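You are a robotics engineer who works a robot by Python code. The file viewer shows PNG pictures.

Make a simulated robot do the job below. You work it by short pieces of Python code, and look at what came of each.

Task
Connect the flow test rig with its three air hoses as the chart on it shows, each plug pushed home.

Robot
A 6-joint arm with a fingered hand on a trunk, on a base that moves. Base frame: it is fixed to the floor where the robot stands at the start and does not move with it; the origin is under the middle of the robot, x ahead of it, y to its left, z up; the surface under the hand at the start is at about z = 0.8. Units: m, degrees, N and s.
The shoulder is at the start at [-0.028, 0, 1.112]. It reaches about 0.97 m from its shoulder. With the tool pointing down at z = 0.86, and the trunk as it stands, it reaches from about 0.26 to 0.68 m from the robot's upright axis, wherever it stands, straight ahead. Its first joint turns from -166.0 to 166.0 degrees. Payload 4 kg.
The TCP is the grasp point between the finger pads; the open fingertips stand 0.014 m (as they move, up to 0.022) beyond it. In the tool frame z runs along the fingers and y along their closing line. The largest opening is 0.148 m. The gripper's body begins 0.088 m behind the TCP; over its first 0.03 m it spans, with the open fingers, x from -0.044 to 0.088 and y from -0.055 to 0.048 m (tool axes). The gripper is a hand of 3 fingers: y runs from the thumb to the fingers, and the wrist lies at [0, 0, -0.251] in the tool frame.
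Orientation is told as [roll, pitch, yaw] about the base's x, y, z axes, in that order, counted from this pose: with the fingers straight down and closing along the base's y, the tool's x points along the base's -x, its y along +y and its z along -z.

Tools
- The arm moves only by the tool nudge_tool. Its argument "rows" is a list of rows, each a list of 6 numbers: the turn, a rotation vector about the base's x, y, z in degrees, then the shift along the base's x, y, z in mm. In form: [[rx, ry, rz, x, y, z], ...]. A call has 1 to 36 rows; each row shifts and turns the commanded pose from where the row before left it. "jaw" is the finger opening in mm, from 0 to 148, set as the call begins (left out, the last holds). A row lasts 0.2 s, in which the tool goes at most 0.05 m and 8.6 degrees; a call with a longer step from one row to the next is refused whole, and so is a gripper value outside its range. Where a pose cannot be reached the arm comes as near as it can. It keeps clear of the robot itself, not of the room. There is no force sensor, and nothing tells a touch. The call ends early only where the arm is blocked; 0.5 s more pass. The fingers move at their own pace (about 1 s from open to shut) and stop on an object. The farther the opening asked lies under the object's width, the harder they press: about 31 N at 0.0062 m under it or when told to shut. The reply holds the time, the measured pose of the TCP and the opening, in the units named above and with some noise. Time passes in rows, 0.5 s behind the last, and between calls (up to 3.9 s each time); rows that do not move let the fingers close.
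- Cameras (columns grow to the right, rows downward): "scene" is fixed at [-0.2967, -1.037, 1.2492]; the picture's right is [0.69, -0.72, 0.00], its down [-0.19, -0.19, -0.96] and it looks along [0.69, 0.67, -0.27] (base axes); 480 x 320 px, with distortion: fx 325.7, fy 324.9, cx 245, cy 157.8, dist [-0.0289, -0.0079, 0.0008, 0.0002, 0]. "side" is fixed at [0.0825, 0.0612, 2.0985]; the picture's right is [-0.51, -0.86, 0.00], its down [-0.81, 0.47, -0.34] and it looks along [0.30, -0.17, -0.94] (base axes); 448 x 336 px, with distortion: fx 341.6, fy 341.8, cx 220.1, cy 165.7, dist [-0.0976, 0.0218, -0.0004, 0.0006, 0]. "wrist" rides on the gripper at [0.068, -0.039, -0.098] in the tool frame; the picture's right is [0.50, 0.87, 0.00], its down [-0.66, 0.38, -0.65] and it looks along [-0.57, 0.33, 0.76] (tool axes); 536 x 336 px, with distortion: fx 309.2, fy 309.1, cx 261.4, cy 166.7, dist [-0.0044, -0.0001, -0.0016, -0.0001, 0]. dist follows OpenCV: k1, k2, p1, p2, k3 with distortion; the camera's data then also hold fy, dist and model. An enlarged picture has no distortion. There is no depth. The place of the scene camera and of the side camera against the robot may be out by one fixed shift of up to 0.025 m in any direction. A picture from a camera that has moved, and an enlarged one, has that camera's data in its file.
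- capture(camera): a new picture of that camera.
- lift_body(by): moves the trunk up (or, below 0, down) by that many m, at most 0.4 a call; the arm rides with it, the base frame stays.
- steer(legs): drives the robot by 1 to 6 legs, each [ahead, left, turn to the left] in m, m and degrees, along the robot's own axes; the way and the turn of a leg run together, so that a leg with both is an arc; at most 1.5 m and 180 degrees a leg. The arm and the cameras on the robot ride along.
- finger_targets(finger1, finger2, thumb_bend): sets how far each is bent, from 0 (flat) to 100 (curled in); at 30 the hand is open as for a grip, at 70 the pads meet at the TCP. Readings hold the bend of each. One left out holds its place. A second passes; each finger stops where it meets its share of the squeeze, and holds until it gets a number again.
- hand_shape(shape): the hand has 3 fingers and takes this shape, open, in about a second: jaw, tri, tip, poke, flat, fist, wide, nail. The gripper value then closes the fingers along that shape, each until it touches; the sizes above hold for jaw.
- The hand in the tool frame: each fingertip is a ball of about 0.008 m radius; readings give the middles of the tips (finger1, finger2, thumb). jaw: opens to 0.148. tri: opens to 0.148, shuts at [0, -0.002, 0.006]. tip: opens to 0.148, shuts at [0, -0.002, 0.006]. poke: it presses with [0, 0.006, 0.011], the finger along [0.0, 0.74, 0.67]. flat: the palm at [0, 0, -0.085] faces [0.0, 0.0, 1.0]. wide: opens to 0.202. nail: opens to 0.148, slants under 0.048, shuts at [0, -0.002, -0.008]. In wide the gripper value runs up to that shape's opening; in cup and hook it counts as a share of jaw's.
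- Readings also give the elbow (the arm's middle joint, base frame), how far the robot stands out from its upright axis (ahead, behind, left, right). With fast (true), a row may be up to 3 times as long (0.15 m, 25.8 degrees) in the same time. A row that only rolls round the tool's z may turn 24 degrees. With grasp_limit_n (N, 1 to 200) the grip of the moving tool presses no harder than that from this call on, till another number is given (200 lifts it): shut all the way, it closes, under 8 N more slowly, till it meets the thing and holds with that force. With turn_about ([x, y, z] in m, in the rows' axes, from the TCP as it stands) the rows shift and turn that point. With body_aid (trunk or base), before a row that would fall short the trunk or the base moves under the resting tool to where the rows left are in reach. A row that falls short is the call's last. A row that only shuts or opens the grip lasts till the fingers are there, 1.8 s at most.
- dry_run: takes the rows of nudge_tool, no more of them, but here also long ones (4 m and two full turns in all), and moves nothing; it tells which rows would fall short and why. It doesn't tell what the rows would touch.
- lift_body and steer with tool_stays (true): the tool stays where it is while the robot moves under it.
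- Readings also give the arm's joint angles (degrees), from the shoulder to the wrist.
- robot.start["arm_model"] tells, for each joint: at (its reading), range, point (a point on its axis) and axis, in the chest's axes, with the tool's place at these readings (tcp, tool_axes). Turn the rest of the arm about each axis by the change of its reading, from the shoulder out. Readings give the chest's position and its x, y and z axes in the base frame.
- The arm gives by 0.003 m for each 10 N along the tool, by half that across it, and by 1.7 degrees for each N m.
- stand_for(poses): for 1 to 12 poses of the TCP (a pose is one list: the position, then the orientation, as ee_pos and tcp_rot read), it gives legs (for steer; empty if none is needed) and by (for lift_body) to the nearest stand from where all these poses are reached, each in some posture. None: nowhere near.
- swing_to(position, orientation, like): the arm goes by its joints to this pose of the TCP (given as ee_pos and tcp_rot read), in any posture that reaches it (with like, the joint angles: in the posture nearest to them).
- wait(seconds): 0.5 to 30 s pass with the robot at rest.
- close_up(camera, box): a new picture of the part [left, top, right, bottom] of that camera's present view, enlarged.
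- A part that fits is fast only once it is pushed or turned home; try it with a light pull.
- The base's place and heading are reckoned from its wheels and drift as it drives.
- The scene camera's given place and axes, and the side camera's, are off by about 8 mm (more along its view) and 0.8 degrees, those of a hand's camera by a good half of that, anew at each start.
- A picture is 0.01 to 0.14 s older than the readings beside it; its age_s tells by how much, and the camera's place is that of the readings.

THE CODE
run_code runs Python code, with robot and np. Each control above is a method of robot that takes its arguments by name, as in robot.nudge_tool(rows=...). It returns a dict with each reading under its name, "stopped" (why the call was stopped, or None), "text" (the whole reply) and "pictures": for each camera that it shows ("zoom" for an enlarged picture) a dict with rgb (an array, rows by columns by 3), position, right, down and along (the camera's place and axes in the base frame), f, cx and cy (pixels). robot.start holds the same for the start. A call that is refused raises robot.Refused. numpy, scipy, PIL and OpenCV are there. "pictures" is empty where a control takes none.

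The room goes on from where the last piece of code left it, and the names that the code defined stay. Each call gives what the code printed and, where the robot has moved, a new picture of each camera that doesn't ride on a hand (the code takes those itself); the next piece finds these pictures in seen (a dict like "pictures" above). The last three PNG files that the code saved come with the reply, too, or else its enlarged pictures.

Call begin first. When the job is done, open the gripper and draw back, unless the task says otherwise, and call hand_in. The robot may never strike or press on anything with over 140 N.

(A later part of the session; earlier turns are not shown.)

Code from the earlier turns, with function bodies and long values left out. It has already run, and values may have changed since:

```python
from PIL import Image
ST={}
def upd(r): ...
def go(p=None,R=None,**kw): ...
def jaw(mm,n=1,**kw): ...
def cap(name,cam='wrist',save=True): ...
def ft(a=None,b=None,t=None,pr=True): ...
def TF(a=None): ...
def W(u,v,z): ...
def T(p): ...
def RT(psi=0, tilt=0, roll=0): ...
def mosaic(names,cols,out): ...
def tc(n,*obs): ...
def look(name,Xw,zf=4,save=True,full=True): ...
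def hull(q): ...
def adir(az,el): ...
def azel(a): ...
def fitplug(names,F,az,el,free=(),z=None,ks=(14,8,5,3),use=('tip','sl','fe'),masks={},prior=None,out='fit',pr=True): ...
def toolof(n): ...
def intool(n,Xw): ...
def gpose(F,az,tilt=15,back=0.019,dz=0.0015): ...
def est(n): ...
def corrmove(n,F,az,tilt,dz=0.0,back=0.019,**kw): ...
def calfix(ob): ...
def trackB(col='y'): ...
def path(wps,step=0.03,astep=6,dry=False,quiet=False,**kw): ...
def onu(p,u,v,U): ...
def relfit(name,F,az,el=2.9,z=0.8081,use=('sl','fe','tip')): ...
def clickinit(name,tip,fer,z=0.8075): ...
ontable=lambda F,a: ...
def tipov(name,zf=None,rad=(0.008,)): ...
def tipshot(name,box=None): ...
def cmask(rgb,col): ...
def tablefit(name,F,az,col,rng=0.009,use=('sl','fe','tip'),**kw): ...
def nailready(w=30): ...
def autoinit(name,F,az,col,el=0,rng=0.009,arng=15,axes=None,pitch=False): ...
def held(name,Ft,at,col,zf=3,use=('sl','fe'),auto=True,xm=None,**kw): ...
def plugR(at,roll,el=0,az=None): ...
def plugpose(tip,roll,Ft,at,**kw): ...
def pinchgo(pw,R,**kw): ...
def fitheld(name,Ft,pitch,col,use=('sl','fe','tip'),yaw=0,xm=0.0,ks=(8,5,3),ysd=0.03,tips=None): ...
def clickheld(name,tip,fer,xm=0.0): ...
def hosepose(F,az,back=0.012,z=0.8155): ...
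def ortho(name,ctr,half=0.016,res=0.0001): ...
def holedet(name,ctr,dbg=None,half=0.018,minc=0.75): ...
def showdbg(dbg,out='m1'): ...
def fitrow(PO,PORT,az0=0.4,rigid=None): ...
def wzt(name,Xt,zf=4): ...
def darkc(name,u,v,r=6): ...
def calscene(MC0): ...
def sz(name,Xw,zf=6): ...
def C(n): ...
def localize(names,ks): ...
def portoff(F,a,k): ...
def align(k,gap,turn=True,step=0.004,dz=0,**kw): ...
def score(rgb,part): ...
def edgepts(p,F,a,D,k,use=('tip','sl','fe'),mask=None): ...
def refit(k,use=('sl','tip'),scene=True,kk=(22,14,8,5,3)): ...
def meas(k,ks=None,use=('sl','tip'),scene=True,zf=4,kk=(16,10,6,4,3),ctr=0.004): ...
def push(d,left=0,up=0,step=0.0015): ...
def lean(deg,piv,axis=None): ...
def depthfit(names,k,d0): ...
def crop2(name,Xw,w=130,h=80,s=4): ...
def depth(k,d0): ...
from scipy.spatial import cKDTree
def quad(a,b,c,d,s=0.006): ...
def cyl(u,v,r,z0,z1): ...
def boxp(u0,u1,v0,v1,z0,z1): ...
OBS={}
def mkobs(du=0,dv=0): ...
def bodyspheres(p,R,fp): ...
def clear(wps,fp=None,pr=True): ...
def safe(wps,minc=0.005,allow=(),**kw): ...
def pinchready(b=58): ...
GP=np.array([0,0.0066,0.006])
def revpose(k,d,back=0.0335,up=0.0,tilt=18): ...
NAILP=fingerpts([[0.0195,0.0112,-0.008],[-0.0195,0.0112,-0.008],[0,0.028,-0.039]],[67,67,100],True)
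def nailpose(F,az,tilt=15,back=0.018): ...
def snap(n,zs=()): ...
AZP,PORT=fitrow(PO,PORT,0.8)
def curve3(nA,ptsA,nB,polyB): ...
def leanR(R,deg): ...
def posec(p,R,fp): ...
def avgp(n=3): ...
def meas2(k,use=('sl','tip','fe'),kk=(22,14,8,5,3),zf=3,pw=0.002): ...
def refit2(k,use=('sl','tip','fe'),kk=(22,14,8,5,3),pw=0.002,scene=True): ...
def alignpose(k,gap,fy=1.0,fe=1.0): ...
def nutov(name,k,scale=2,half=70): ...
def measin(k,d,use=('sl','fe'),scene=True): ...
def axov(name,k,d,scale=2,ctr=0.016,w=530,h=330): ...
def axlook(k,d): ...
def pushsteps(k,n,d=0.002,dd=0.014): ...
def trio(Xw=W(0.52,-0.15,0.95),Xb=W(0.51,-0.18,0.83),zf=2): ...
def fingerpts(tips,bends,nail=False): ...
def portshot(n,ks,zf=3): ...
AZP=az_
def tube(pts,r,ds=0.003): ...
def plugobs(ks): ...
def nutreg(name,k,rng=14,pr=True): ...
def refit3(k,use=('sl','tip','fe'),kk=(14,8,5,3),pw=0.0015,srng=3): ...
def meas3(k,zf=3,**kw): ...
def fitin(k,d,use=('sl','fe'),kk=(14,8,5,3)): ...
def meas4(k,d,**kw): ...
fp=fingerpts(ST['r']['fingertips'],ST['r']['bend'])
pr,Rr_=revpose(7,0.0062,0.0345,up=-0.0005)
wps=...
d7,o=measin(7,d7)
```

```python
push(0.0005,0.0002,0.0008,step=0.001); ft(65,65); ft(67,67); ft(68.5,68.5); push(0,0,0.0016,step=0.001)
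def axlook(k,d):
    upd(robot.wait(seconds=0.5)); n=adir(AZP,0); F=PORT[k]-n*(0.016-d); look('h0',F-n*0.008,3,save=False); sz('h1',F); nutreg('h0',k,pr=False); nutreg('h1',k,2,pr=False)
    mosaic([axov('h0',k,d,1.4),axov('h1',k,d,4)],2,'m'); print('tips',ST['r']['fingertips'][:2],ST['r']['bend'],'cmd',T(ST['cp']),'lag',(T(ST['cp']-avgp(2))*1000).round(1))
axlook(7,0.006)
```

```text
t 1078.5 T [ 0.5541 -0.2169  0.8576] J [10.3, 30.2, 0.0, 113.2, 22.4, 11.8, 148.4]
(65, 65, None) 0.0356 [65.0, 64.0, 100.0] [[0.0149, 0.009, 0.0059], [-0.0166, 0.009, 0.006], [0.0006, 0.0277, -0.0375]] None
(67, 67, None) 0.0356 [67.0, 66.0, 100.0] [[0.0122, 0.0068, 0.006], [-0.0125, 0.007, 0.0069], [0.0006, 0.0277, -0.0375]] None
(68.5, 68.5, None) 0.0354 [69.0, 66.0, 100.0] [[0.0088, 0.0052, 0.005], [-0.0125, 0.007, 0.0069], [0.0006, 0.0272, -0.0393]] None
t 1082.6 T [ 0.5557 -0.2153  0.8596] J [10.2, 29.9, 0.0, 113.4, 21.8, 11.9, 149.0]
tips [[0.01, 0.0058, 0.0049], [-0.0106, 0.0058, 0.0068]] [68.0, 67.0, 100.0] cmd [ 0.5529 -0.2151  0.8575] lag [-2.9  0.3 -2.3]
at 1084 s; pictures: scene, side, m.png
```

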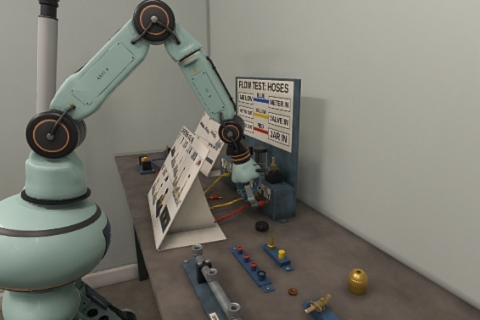

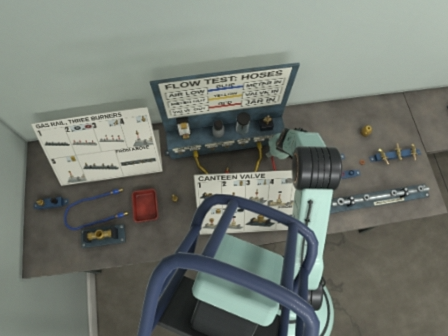

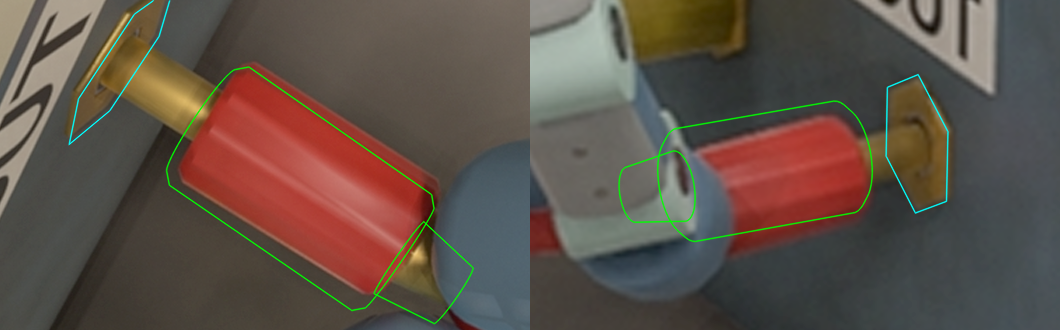

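```python
ft(66.5,66.5); push(0,-0.0008,-0.004,step=0.001); ft(68,68); ft(70,70); axlook(7,0.005); Image.open('m.png').save('m1.png')
push(0,0,0.003,step=0.001); axlook(7,0.005)
```

```text
(66.5, 66.5, None) 0.0359 [66.0, 66.0, 100.0] [[0.0135, 0.008, 0.006], [-0.0137, 0.0078, 0.0055], [-0.0002, 0.029, -0.0373]] None
t 1086.9 T [ 0.555  -0.2169  0.8547] J [10.3, 30.4, 0.0, 113.2, 22.8, 11.6, 148.0]
(68, 68, None) 0.0355 [69.0, 67.0, 100.0] [[0.0092, 0.0053, 0.0053], [-0.0126, 0.0058, 0.0062], [-0.0002, 0.029, -0.0373]] None
(70, 70, None) 0.0367 [67.0, 72.0, 100.0] [[0.0126, 0.004, 0.0053], [-0.0018, 0.0035, 0.0038], [0.0001, 0.0292, -0.0395]] None
tips [[0.0118, 0.0054, 0.0042], [-0.0018, 0.0035, 0.0038]] [67.0, 72.0, 100.0] cmd [ 0.5529 -0.2159  0.8535] lag [-1.6  1.3 -2.7]
t 1092.1 T [ 0.5542 -0.2169  0.8583] J [10.4, 30.1, 0.0, 113.2, 22.3, 11.8, 148.4]
tips [[0.0129, 0.0064, 0.0063], [-0.0018, 0.0035, 0.0038]] [67.0, 72.0, 100.0] cmd [ 0.5529 -0.2159  0.8565] lag [-1.2  1.  -1.6]
at 1094 s; pictures: scene, side, m1.png, m.png
```

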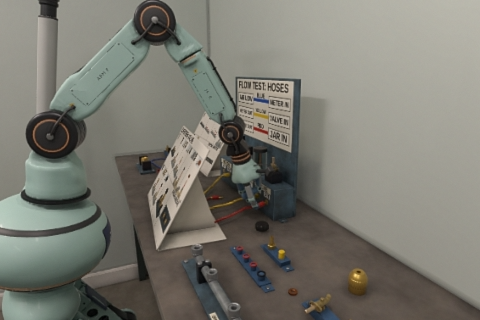

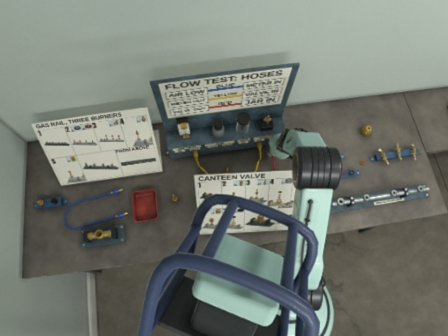

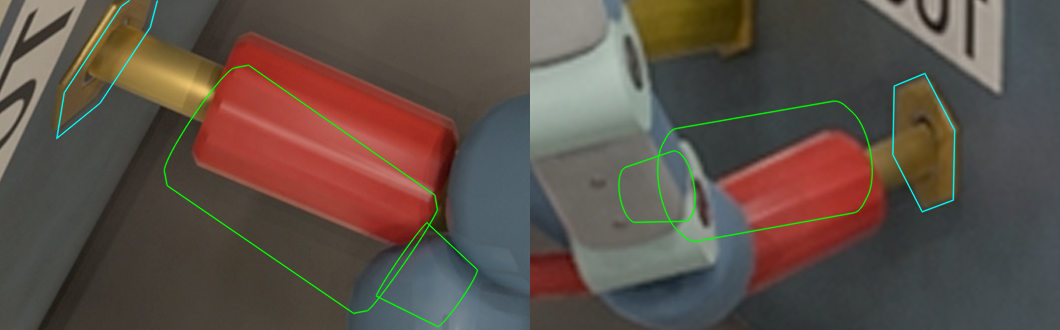

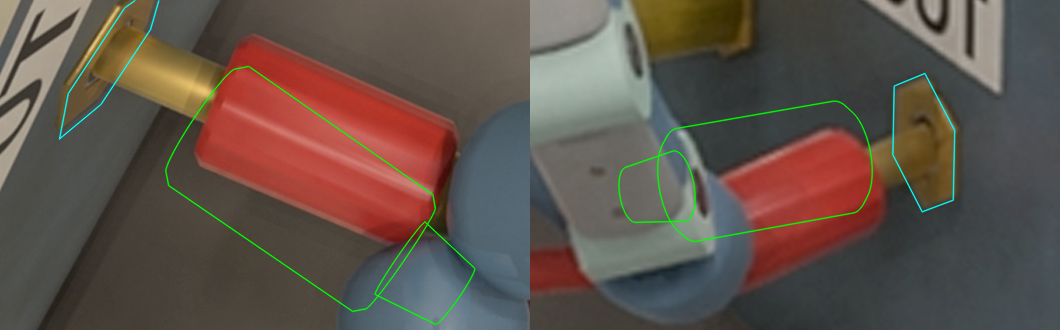

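```python
ft(68,68); ft(65,65); ft(62,62)
upd(robot.wait(seconds=0.5)); n=adir(AZP,0); look('h0',PORT[7]-n*0.022-[0,0,0.003],3,save=False); sz('h1',PORT[7]-n*0.012); nutreg('h0',7); nutreg('h1',7,2)
mosaic([axov('h0',7,0.004,1.2),axov('h1',7,0.004,3.5)],2,'m')
```

```text
(68, 68, None) 0.036 [67.0, 68.0, 100.0] [[0.0129, 0.0064, 0.0063], [-0.0087, 0.008, 0.0061], [0.0001, 0.0291, -0.0382]] None
(65, 65, None) 0.0358 [65.0, 65.0, 100.0] [[0.0152, 0.0083, 0.0062], [-0.0145, 0.008, 0.0061], [0.0001, 0.0291, -0.0382]] None
(62, 62, None) 0.0363 [62.0, 62.0, 100.0] [[0.0197, 0.0113, 0.0058], [-0.0191, 0.0109, 0.0068], [0.0001, 0.0291, -0.0382]] None
h0 shift [ 0.1 -1.  10.4]
h1 shift [ 0.15 -0.8  -1.  ]
at 1097 s; pictures: scene, side, m.png
```

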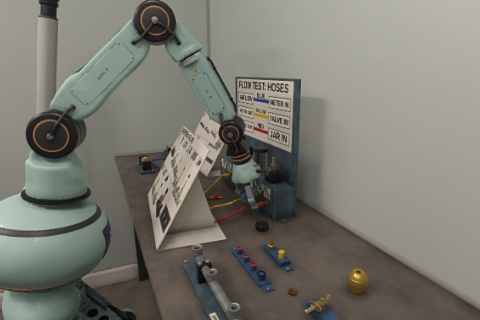

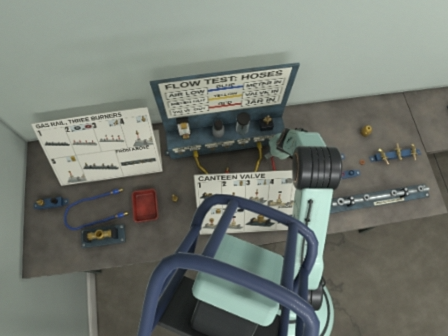

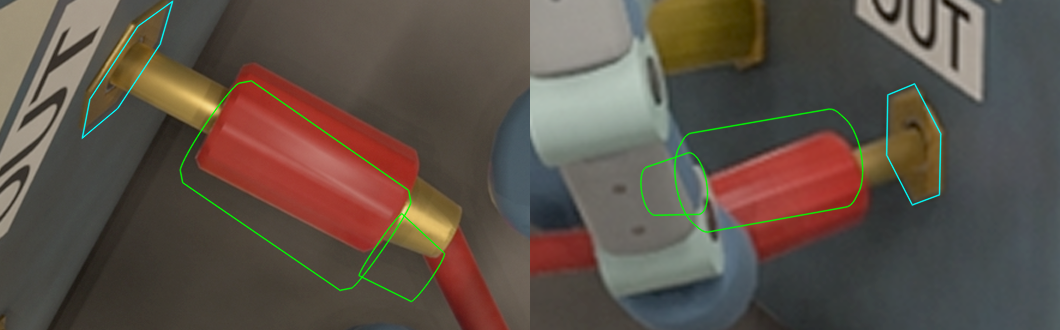

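```python
def fitfree(k,d,el,use=('sl','fe'),kk=(16,10,6,4,3),az=0):
    n=adir(AZP,0); a=adir(AZP+az,el); F=PORT[k]+n*0.001-a*(0.017-d)
    def prior(F_,a_):
        s=(PORT[k]+n*0.001-F_)@n/(a_@n); o=F_+a_*s-PORT[k]-n*0.001; return list(o/0.0003)
    F,a,_=fitplug(['h0','h1'],F,AZP+az,el,use=use,ks=kk,prior=prior,out=None,pr=False)
    d=0.016-(PORT[k]-F)@a; print('depth %.1f az %.1f el %.1f'%(d*1000,azel(a)[0]-AZP,azel(a)[1])); mosaic(['o_h0',crop2('o_h1',F-n*0.012)],2,'m1'); return F,a,d
F,a,d7=fitfree(7,0.004,9)
tp,tR=toolof('h0'); print('tcp',T(tp),'GP',T(tp+tR@GP),'sleeve pt',T(F-a*0.018),'ferrule end',T(F-a*0.032))
```

```text
depth 4.1 az 0.4 el 8.8
tcp [ 0.5542 -0.217   0.8576] GP [ 0.5497 -0.2171  0.8498] sleeve pt [ 0.5653 -0.2192  0.8451] ferrule end [ 0.5515 -0.2195  0.843 ]
at 1097 s; pictures: m1.png
```

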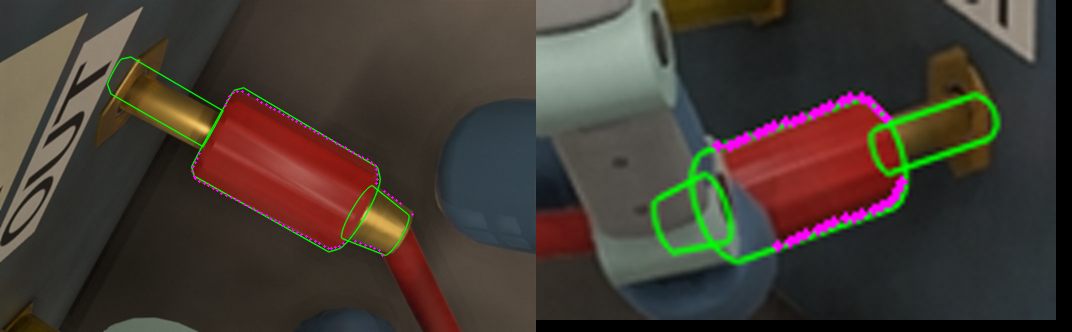

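```python
e=avgp(2)-ST['cp']; print(T(e)*1000)
Rs=RT(AZP-180,-21.5,0); GS=np.array([0,0.0075,0.006]); tgt=F-a*0.0195+[0,0,-0.0018]
ps=tgt-Rs@GS-e; fp=fingerpts(ST['r']['fingertips'],ST['r']['bend']); print(T(ps),posec(ps+e,Rs,fp))
safe([(ps+[0,0,0.005],Rs),(ps,Rs)],step=0.002,astep=1,minc=0.0)
upd(robot.wait(seconds=0.5)); look('h0',PORT[7]-n*0.022-[0,0,0.003],3,save=False); sz('h1',PORT[7]-n*0.012); nutreg('h0',7); nutreg('h1',7,2)
F,a,d7=fitfree(7,0.004,9); tp,tR=toolof('h0'); print('sleeve pt rel. to pinch',(T(F-a*0.0195-tp-tR@GS)*1000).round(1), 'avg',(T(F-a*0.0195-avgp(2)-tR@GS)*1000).round(1))
mosaic(['h0_f','h0','h1'],2,'m')
```

```text
[ 1.4037 -1.2877  1.7497]
[ 0.5672 -0.2179  0.8497] (11, 'rig', 'finger')
clearance mm {'rig': (12, 'finger'), 'shelf': (18, 'finger'), 'plugs': (15, 'finger'), 'yhose': (10, 'finger')}
every row is in reach
t 1100.9 T [ 0.5681 -0.217   0.8512] J [10.4, 31.6, 0.0, 113.0, 38.3, 8.1, 132.5]
h0 shift [ 0.1 -6.4 10. ]
h1 shift [ 0.15 -0.6  -1.  ]
depth 3.6 az 3.2 el 6.9
sleeve pt rel. to pinch [-0.3 -1.4  0.7] avg [ 0.2 -1.6  1.9]
at 1102 s; pictures: scene, side, m1.png, m.png
```

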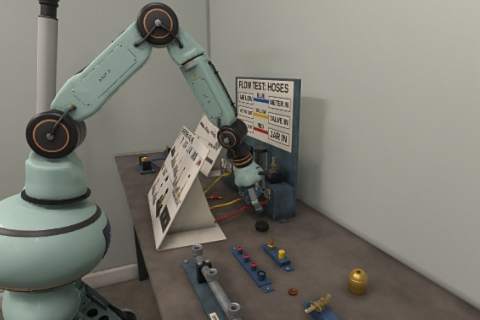

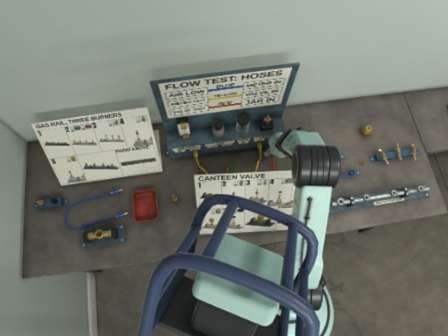

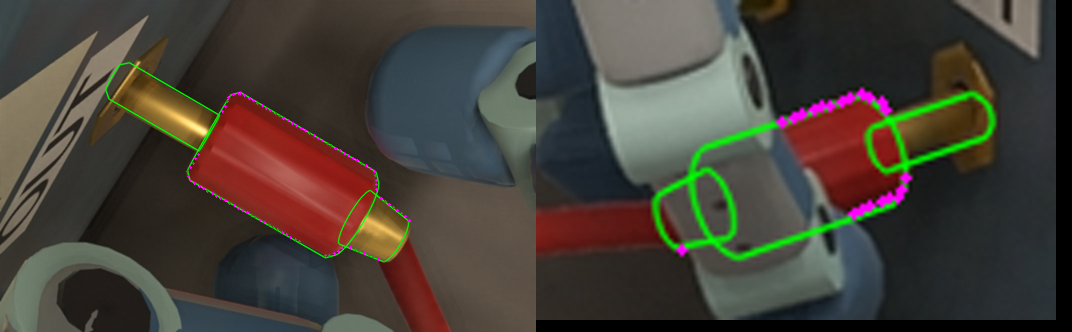

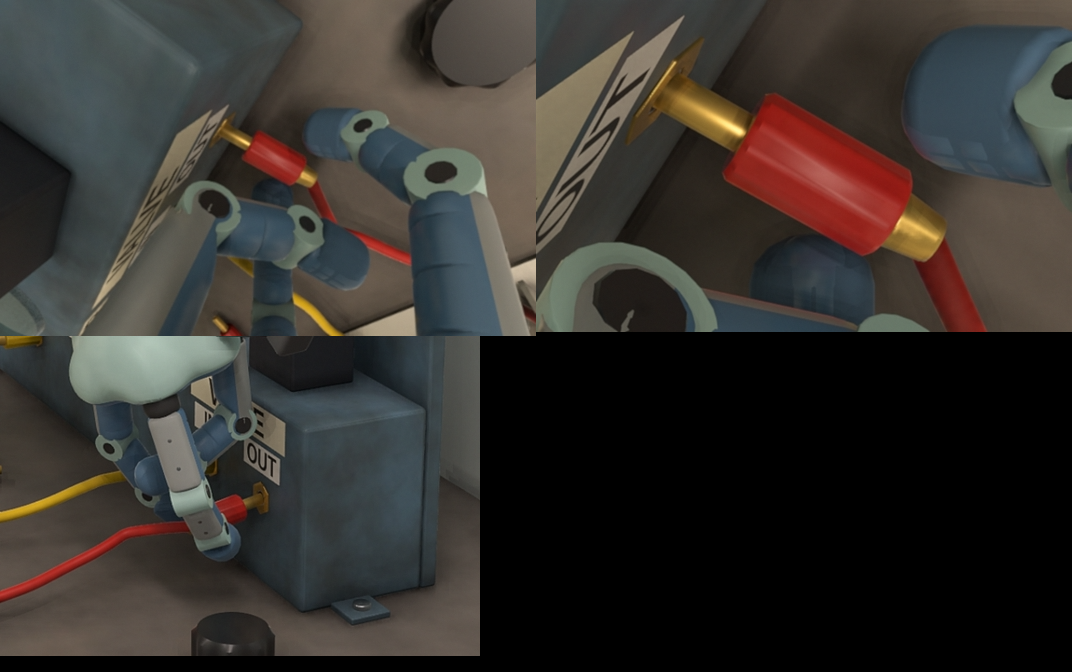

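```python
push(0,-0.001,0,step=0.001); ft(65,65); ft(66.5,66.5); ft(69,69); axlook(7,0.004); Image.open('m.png').save('m1.png')
push(0.001,0.001,0.0035,step=0.0008); axlook(7,0.005)
```

```text
t 1102.8 T [ 0.5692 -0.2199  0.8518] J [10.6, 31.7, 0.0, 112.9, 38.5, 8.2, 132.2]
(65, 65, None) 0.0358 [65.0, 65.0, 100.0] [[0.0152, 0.0074, 0.0064], [-0.0148, 0.0087, 0.0065], [0.0001, 0.0291, -0.0382]] None
(66.5, 66.5, None) 0.0353 [66.0, 66.0, 100.0] [[0.0131, 0.0075, 0.0065], [-0.013, 0.0076, 0.0057], [0.0001, 0.0291, -0.0382]] None
(69, 69, None) 0.0365 [69.0, 69.0, 100.0] [[0.0081, 0.0051, 0.0059], [-0.0068, 0.0047, 0.0061], [0.0006, 0.0278, -0.0392]] None
tips [[0.0081, 0.0051, 0.0059], [-0.0068, 0.0047, 0.0061]] [69.0, 69.0, 100.0] cmd [ 0.5672 -0.2189  0.8497] lag [-2.   0.8 -2.2]
t 1108.6 T [ 0.5707 -0.2181  0.8547] J [10.5, 31.3, 0.0, 112.9, 36.9, 8.4, 133.9]
tips [[0.0081, 0.0051, 0.0059], [-0.0068, 0.0047, 0.0061]] [69.0, 69.0, 100.0] cmd [ 0.5682 -0.2179  0.8532] lag [-2.4  0.3 -1.3]
at 1110 s; pictures: scene, side, m1.png, m.png
```

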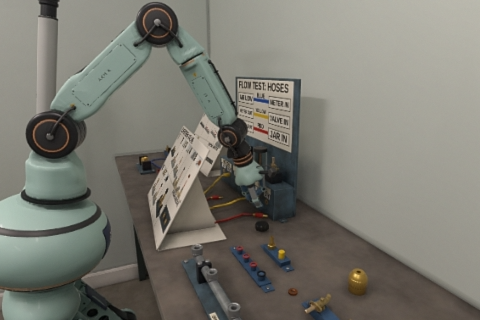

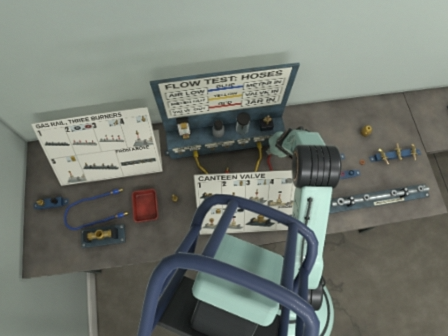

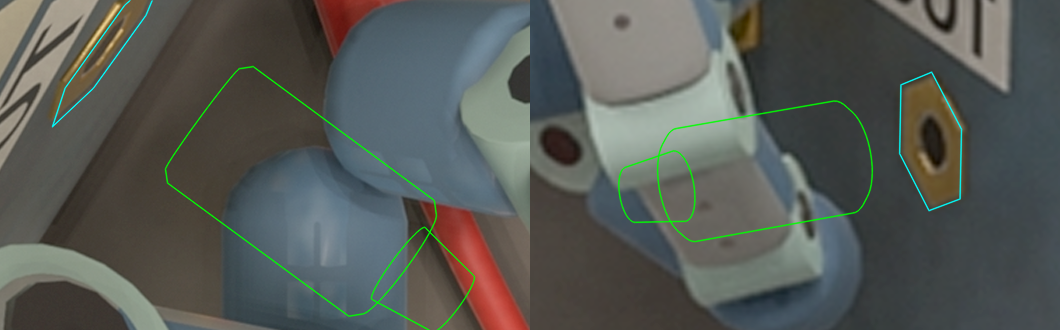

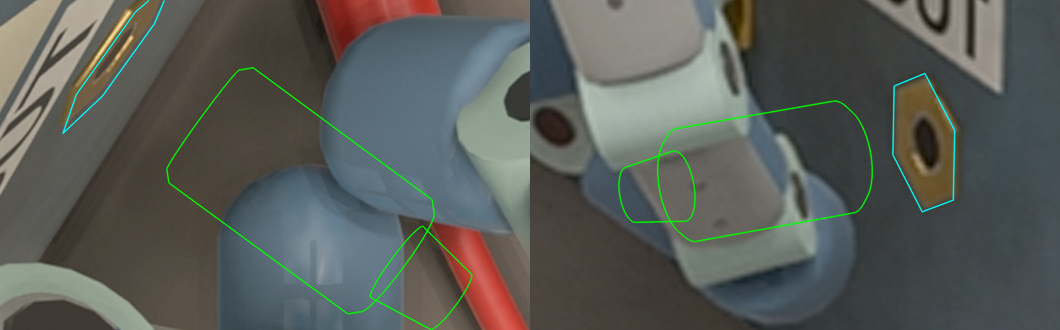

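```python
safe([(W(0.55,-0.218,0.885),RT(AZP-180,-18)),(W(0.53,-0.216,0.91),RT(AZP-180,-12)),(W(0.516,-0.215,0.95),RT(-172,0)),(W(0.516,-0.215,0.95),RT(-120,0)),(W(0.516,-0.215,0.945),RT(-60,0)),(W(0.52,-0.25,0.90),RT(0,0))],astep=8,step=0.015)
upd(robot.wait(seconds=0.5)); look('a5',W(0.56,-0.23,0.8075),2.5,save=False); sz('a6',W(0.55,-0.22,0.82),5); sz('a7',W(0.5,-0.1,0.82),4); mosaic(['a5_f','a5','a6','a7'],2,'m')
```

```text
clearance mm {'rig': (13, 'finger'), 'shelf': (20, 'finger'), 'plugs': (23, 'finger'), 'yhose': (24, 'finger')}
every row is in reach
t 1117.0 T [ 0.5215 -0.2498  0.9017] J [13.5, 28.5, 0.0, 102.8, 3.3, 40.4, -15.4]
at 1117 s; pictures: scene, side, m.png
```

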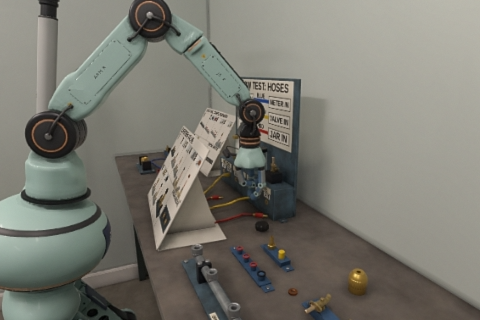

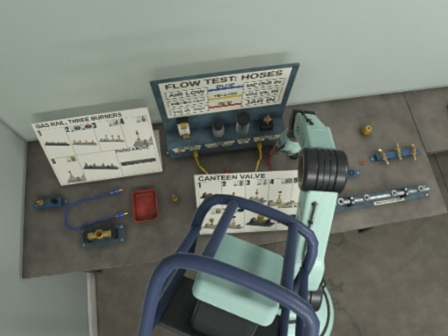

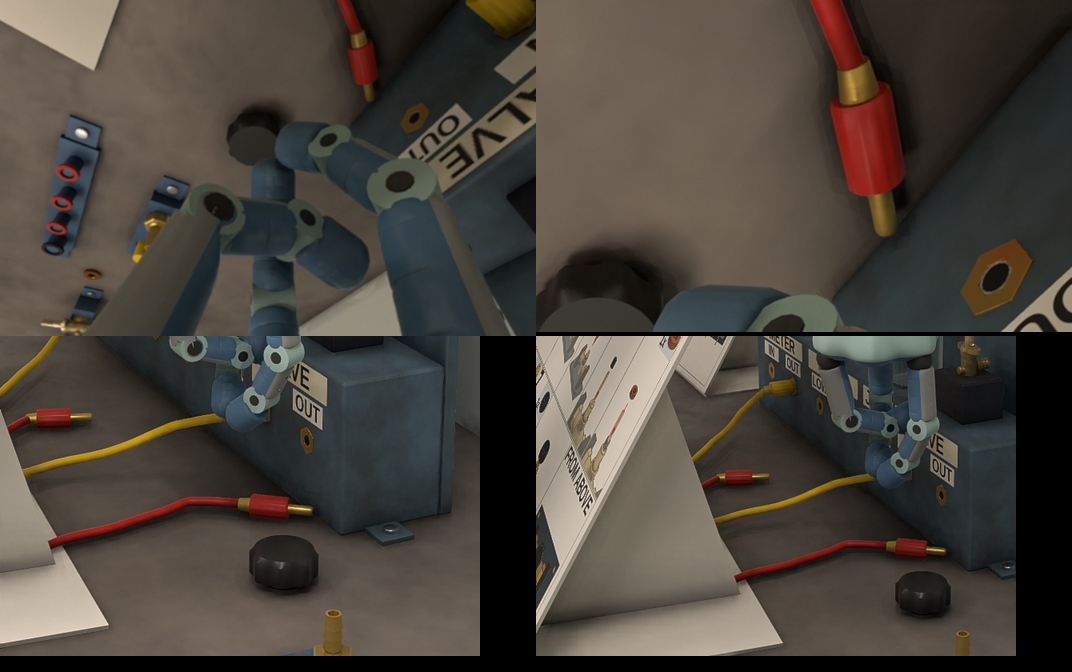

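```python
safe([(W(0.508,-0.25,0.90),RT(0,0))],step=0.01)
ft(50,50,None,pr=False); ft(None,None,45,pr=False); upd(robot.hand_shape(shape='tip')); jaw(19,3)
safe([(W(0.51,-0.225,0.885),RT(60,0))],step=0.01)
upd(robot.wait(seconds=0.5)); cap('a1',save=False); mosaic(['a1','a6'],2,'m')
```

```text
every row is in reach
t 1118.4 T [ 0.5091 -0.2508  0.902 ] J [13.9, 27.3, 0.0, 105.3, 3.4, 39.1, -15.8]
every row is in reach
t 1126.9 T [ 0.5119 -0.227   0.8865] J [11.0, 28.7, 0.0, 105.7, 3.0, 37.5, -72.8]
at 1127 s; pictures: scene, side, m.png
```

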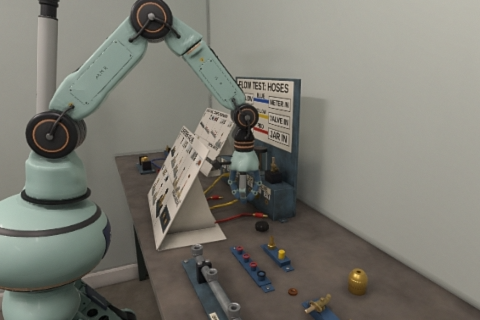

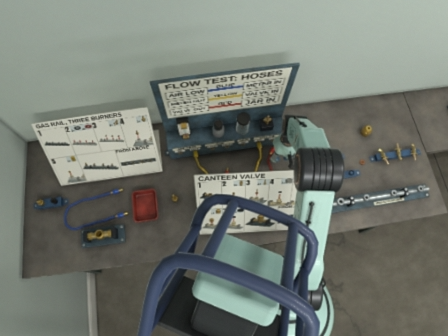

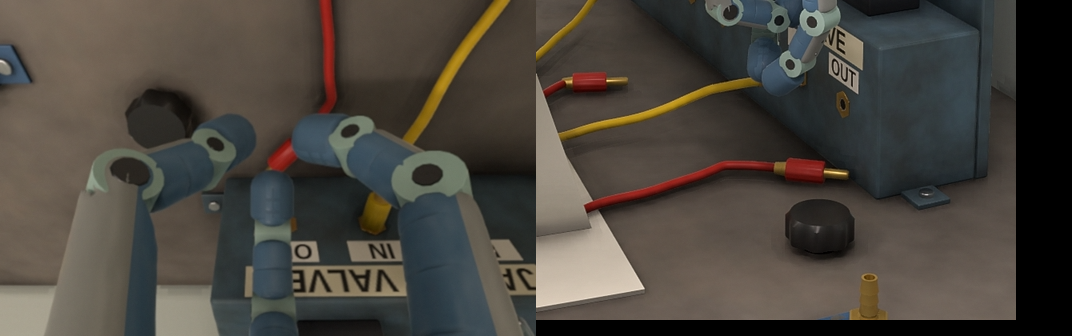

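```python
hc=curve3('a1',[(328,106),(330,85),(329,60),(327,35),(325,5)],'a6',[(240,167),(188,164),(150,181),(100,196),(50,208)])
g=(hc[2]+hc[3])/2; dvec=hc[1]-hc[4]; azh=azel(dvec)[0]; print(T(g),azh)
Rg=RT(azh+90,0); pg=g+Rg[:,1]*0.002; pg[2]=max(0.8155,g[2]+0.003)
safe([(pg+[0,0,0.03]+W(0,-0.015,0),Rg),(pg+[0,0,0.015],Rg)],step=0.006,minc=0.005,allow=('yhose',))
e=avgp(2)-ST['cp']; print(T(e)*1000); go(pg-e,Rg,step=0.004); upd(robot.wait(seconds=0.5)); cap('a1',save=False); sz('a2',pg,5)
mosaic(['a1','a2'],2,'m')
```

```text
(328, 106) [ 0.528  -0.1902  0.8106] 0.0
(330, 85) [ 0.5143 -0.1906  0.8091] 0.1
(329, 60) [ 0.4998 -0.1928  0.8066] 0.1
(327, 35) [ 0.4857 -0.1958  0.8063] 0.1
(325, 5) [ 0.4705 -0.1989  0.8062] 0.1
[ 0.4927 -0.1943  0.8064] 10.786665829783121
clearance mm {'rig': (25, 'finger'), 'plugs': (18, 'finger'), 'yhose': (-3, 'finger')}
every row is in reach
t 1130.1 T [ 0.495  -0.1954  0.8334] J [7.2, 33.0, 0.0, 110.1, 2.5, 29.0, -109.6]
[ 2.6078 -3.1546  3.    ]
t 1132.4 T [ 0.4917 -0.1897  0.8161] J [6.8, 34.9, 0.0, 110.5, 2.6, 26.5, -109.3]
at 1133 s; pictures: scene, side, m.png
```

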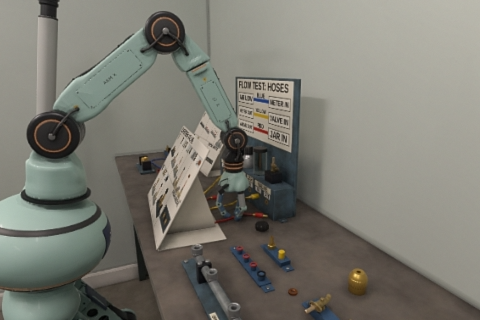

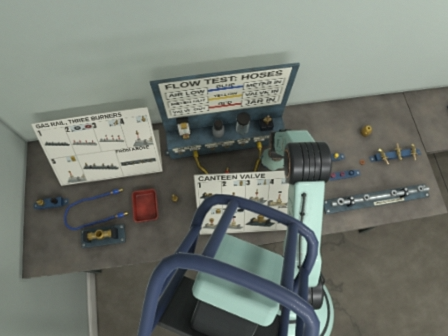

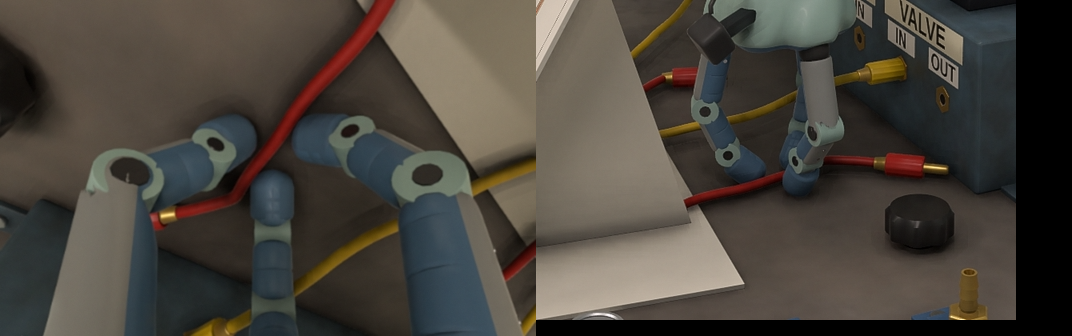

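```python
go(ST['cp']+W(0.004,-0.001,-0.0005),None); jaw(0,3,grasp_limit_n=14); print(ST['r']['fingertips'])
Rl=leanR(RT(82,0),-10)
safe([(W(0.478,-0.20,0.83),leanR(RT(94,0),-4)),(W(0.465,-0.21,0.86),leanR(RT(86,0),-9)),(W(0.478,-0.222,0.895),Rl)],step=0.005,astep=2,minc=0.006,allow=('yhose',))
upd(robot.wait(seconds=1.5)); cap('a1',save=False); sz('a2',W(0.52,-0.24,0.84),4.5); mosaic(['a1','a2'],2,'m')
```

```text
t 1133.4 T [ 0.4948 -0.1902  0.8147] J [6.8, 35.2, 0.0, 109.9, 2.5, 26.8, -109.2]
[[0.0103, 0.0066, 0.0079], [-0.0099, 0.0056, 0.0089], [0.0006, -0.0108, 0.0076]]
clearance mm {'sign': (18, 'camera'), 'plugs': (24, 'finger'), 'yhose': (-5, 'finger')}
every row is in reach
t 1139.2 T [ 0.4802 -0.2243  0.8975] J [10.2, 29.1, 0.0, 103.3, -0.6, 49.3, -91.5]
at 1142 s; pictures: scene, side, m.png
```

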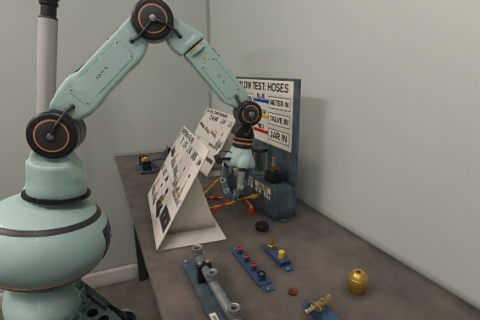

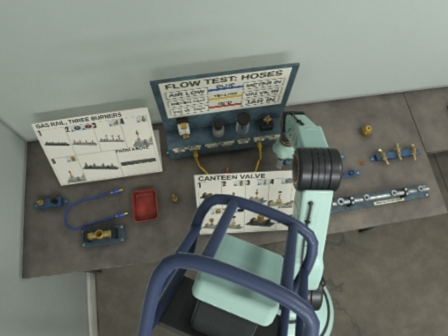

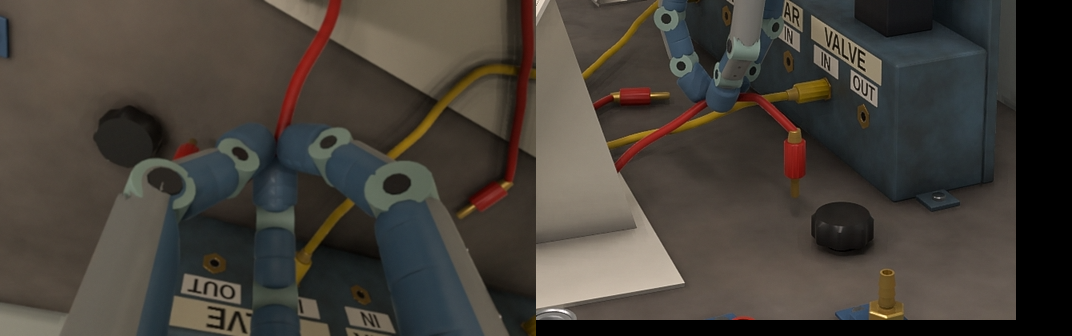

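```python
s=T(tc('tip',('a1',195,141),('a2',259,196)))
t=T(ST['cp']); sh=np.array([0.541,-0.259])-s[:2]; print(sh); t[:2]+=sh; z0=t[2]-(s[2]-0.800)
hd=np.radians(142); wps=[(W(*t),None)]
for th in (0,15,30,45,60,72,80):
    s_=0.048*np.sin(np.radians(th)); wps.append((W(t[0]+s_*np.cos(hd),t[1]+s_*np.sin(hd),max(z0-0.048*(1-np.cos(np.radians(th)))-0.0005*(th>0),0.818)),None))
print(T(wps[-1][0])); safe(wps,step=0.004,minc=0.004,allow=('yhose',))
upd(robot.wait(seconds=1)); cap('a1',save=False); sz('a2',W(0.51,-0.22,0.83),4.5); mosaic(['a1','a2'],2,'m')
```

```text
tip [ 0.5227 -0.2564  0.8197] [0.0016, 0.0016]
[ 0.0183 -0.0026]
[ 0.459  -0.1955  0.8351]
clearance mm {'sign': (15, 'camera'), 'yhose': (20, 'finger')}
every row is in reach
t 1148.6 T [ 0.4617 -0.1965  0.8369] J [7.2, 33.6, 0.0, 108.3, -0.6, 39.8, -88.5]
at 1150 s; pictures: scene, side, m.png
```

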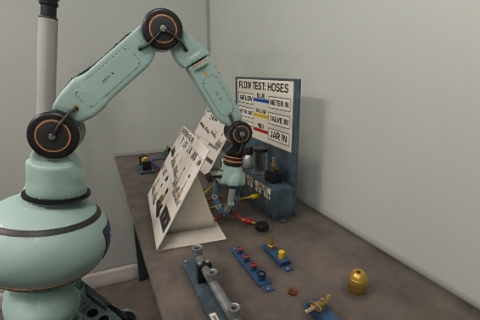

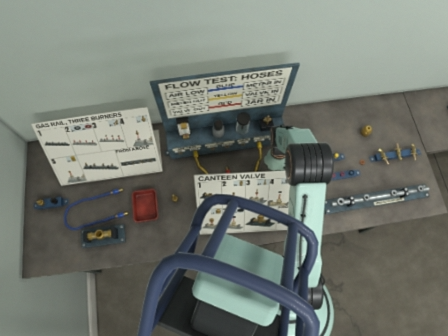

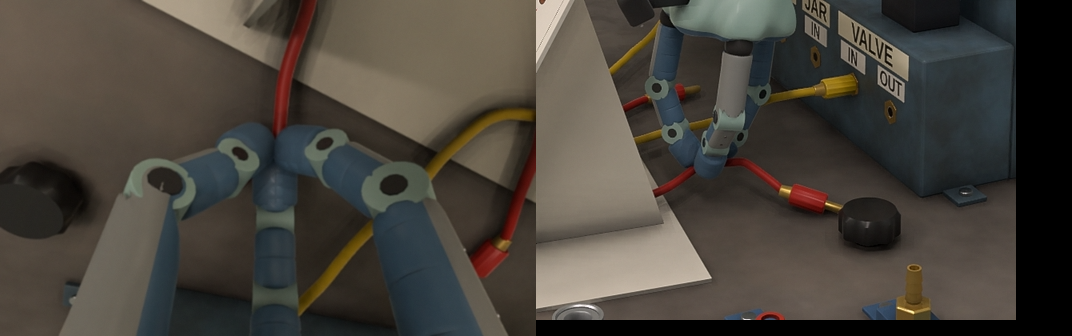

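```python
go(ST['cp']+W(-0.002,0.001,-0.010),None,step=0.002)
jaw(5,3,grasp_limit_n=3); sz('b1',W(0.51,-0.22,0.83),4.5); jaw(11,3); jaw(18,3); sz('b2',W(0.51,-0.22,0.83),4.5)
safe([(ST['cp']+[0,0,0.02],None),(W(0.495,-0.215,0.875),RT(60,0)),(W(0.51,-0.24,0.885),RT(0,0)),(W(0.51,-0.265,0.885),RT(-30,0))],step=0.008,minc=0.005,allow=('yhose',))
upd(robot.wait(seconds=1)); sz('a6',W(0.51,-0.22,0.83),6); look('a5',W(0.52,-0.23,0.8075),3,save=False); mosaic(['b2','a6','a5_f','a5'],2,'m')
```

```text
t 1151.2 T [ 0.4577 -0.1957  0.8263] J [7.0, 34.7, 0.0, 108.9, -0.6, 38.2, -88.2]
clearance mm {'sign': (13, 'camera'), 'yhose': (10, 'finger')}
every row is in reach
t 1160.4 T [ 0.5106 -0.265   0.8869] J [15.3, 29.6, 0.0, 104.1, 3.7, 38.4, 12.4]
at 1161 s; pictures: scene, side, m.png
```

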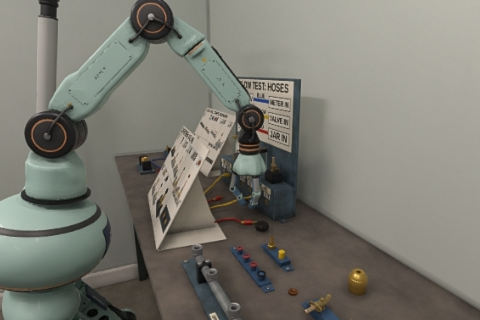

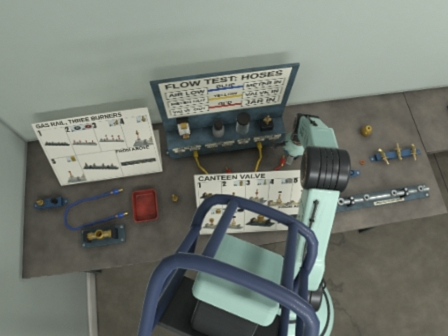

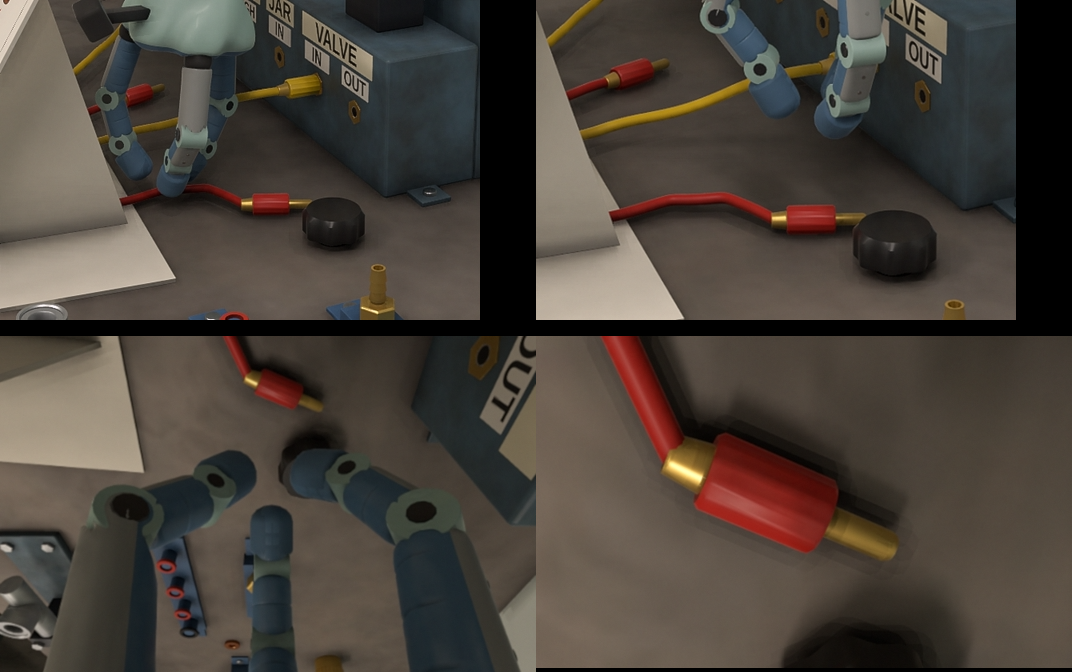

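```python
F0,az0=clickinit('a5',(895-536,548-336),(672-536,455-336)); FB,aB=tablefit('a5',F0,az0,'r'); azB=azel(aB)[0]
OBS['knob']=cKDTree(cyl(0.534,-0.2975,0.019,0.8,0.82)@TF().T)
def posall(p,R,fp):
    Cw,rr,lab=bodyspheres(p,R,fp); return {k:round((t.query(Cw)[0]-rr).min()*1000) for k,t in OBS.items() if (t.query(Cw)[0]-rr).min()<0.02}
for az in (azB,azB-5):
  for tilt in (11,13):
    R=RT(az,tilt); p,_=nailpose(FB-aB*0.022+adir(az,0)*0.022,az,tilt,0.022); print(round(az),tilt,T(p),posall(p,R,NAILP))
mosaic(['o_a5'],1,'m')
```

```text
F [ 0.5253 -0.2527  0.8073] az,el [-22.23  -0.31] med 0.25 {}
-22 11 [ 0.499  -0.242   0.8012] {'sign': 10, 'small': 11, 'knob': 3}
-22 13 [ 0.4994 -0.2421  0.8009] {'sign': 3, 'small': 11, 'knob': 3}
-27 11 [ 0.4993 -0.2415  0.8012] {'sign': 12, 'small': 14, 'knob': 6}
-27 13 [ 0.4996 -0.2417  0.8009] {'sign': 5, 'small': 14, 'knob': 6}
at 1161 s; pictures: m.png
```

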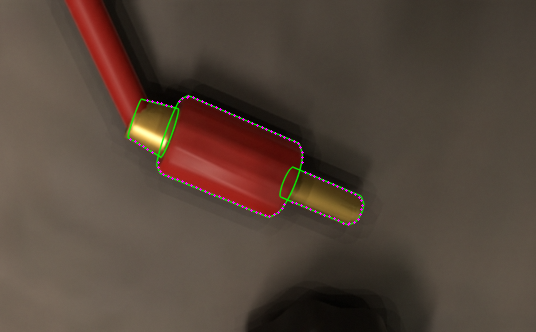

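```python
robot.nudge_tool(rows=[[0]*6],grasp_limit_n=200)
safe([(W(0.505,-0.25,0.90),RT(-5,0))],step=0.008)
nailready(31)
azP=azB-1.5; BK=0.021
p,R=nailpose(FB-aB*BK+adir(azP,0)*BK,azP,11.5,BK)
safe([(W(0.507,-0.243,0.86),RT(azP,5)),(p+[0,0,0.022],R),(p+[0,0,0.006],R)],step=0.006,astep=3,minc=0.003)
e=avgp()-ST['cp']; print('arm offset',T(e)*1000)
upd(robot.wait(seconds=0.5)); look('a5',FB-aB*0.012,3,save=False)
F2,a2=tablefit('a5',FB,azB,'r',rng=0.004); tp,tR=toolof('a5'); gt=tR.T@(F2-a2*BK-tp); print('pinch point in tool',gt*1000, ST['r']['fingertips'],'want',R.T@(FB-aB*BK-p-[0,0,0.006])*1000)
sz('a6',FB,6); mosaic(['a5_f','o_a5','a6'],2,'m')
```

```text
every row is in reach
t 1163.2 T [ 0.5069 -0.2485  0.9024] J [13.7, 27.0, 0.0, 105.7, 3.1, 39.2, -10.7]
[67.0, 67.0, 100.0] [[0.02, 0.0107, -0.0082], [-0.0206, 0.0105, -0.0084], [-0.0001, 0.0272, -0.0388]]
clearance mm {'sign': (10, 'wrist'), 'rig': (23, 'finger'), 'small': (16, 'finger'), 'plugs': (24, 'finger'), 'yhose': (25, 'finger'), 'knob': (9, 'finger')}
every row is in reach
t 1174.3 T [ 0.5016 -0.2425  0.8112] J [11.3, 33.8, 0.0, 116.9, -6.0, 10.1, 19.0]
arm offset [ 1.3448 -0.2261  3.739 ]
F [ 0.526  -0.254   0.8076] az,el [-22.21   0.65] med 0.52 {}
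pinch point in tool [0.2971 4.7524 5.0379] [[0.02, 0.0107, -0.0082], [-0.0206, 0.0105, -0.0084], [-0.0001, 0.0272, -0.0388]] want [-0.      6.176   0.9653]
at 1176 s; pictures: scene, side, m.png
```

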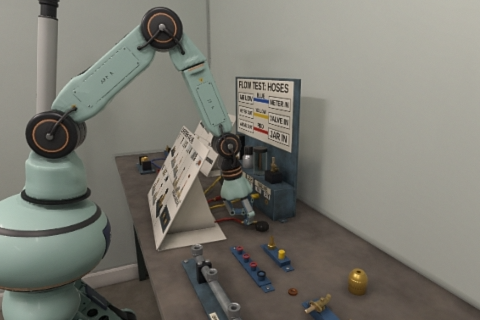

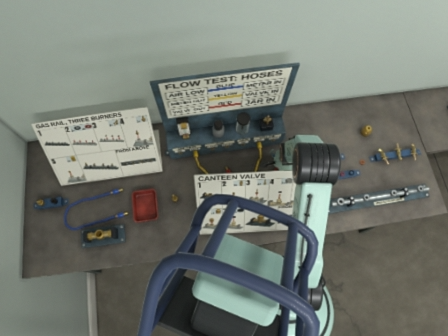

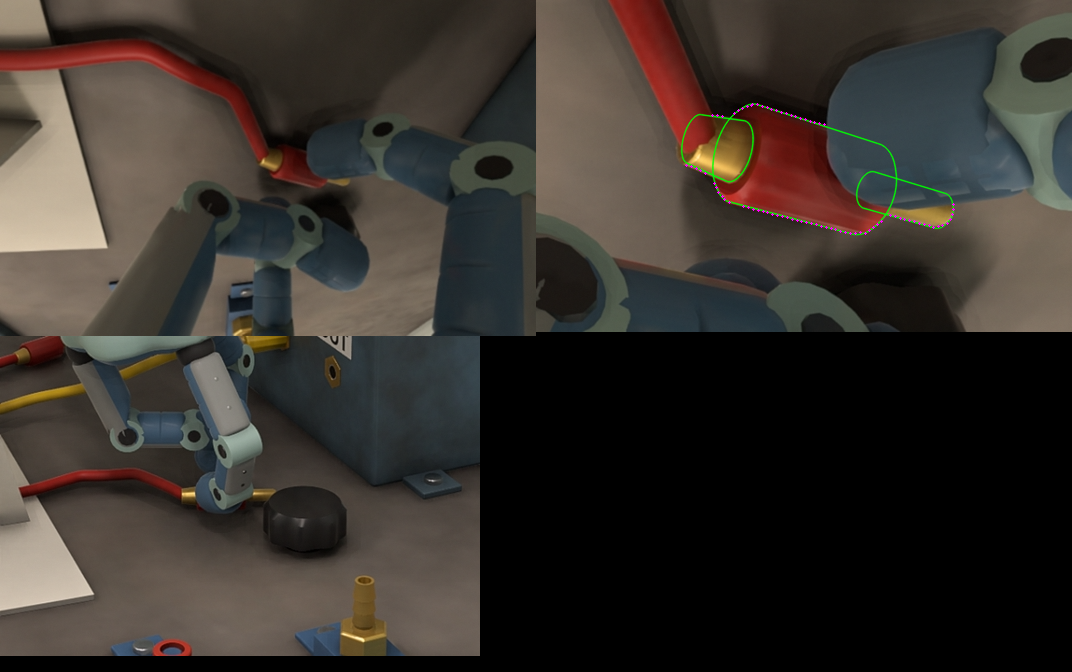

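```python
pp=ST['cp']-adir(azP,0)*0.0008+R[:,0]*0.0002; pp[2]=p[2]+0.003-e[2]
go(pp,R,step=0.002); z_=avgp(2)[2]; go(ST['cp']+[0,0,p[2]+0.0004-z_],None,step=0.001); print('at',T(avgp(2)),'want',T(p))
ft(84,84); upd(robot.wait(seconds=0.5)); print(ST['r']['fingertips'],ST['r']['bend'])
wzt('a2',np.array([0,0.012,0.006]),3)
go(ST['cp']+[0,0,0.016],None,step=0.002)
upd(robot.wait(seconds=0.7)); wzt('h0',np.array([0,0.012,0.006]),3); sz('h1',ST['p'],6); print(ST['r']['fingertips'],ST['r']['bend'])
mosaic(['a2','h0','h0_f','h1'],2,'m')
```

```text
t 1177.4 T [ 0.5014 -0.2407  0.8012] J [11.1, 34.9, 0.0, 116.9, -7.2, 9.0, 20.3]
t 1178.7 T [ 0.5014 -0.2407  0.8012] J [11.1, 34.9, 0.0, 116.9, -7.1, 9.0, 20.2]
at [ 0.5014 -0.2407  0.8012] want [ 0.5001 -0.2423  0.8011]
(84, 84, None) 0.0333 [70.0, 70.0, 100.0] [[0.0117, 0.0057, 0.0004], [-0.0122, 0.0053, -0.0002], [-0.0004, 0.0281, -0.04]] None
[[0.0117, 0.0057, 0.0004], [-0.0122, 0.0053, -0.0002], [-0.0004, 0.0281, -0.04]] [70.0, 70.0, 100.0]
t 1183.2 T [ 0.4998 -0.2417  0.8189] J [11.2, 32.7, 0.0, 117.4, -5.8, 10.7, 18.7]
[[0.0134, 0.0051, 0.002], [-0.0121, 0.0049, 0.0029], [0.0, 0.0289, -0.0406]] [69.0, 69.0, 100.0]
at 1184 s; pictures: scene, side, m.png
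```

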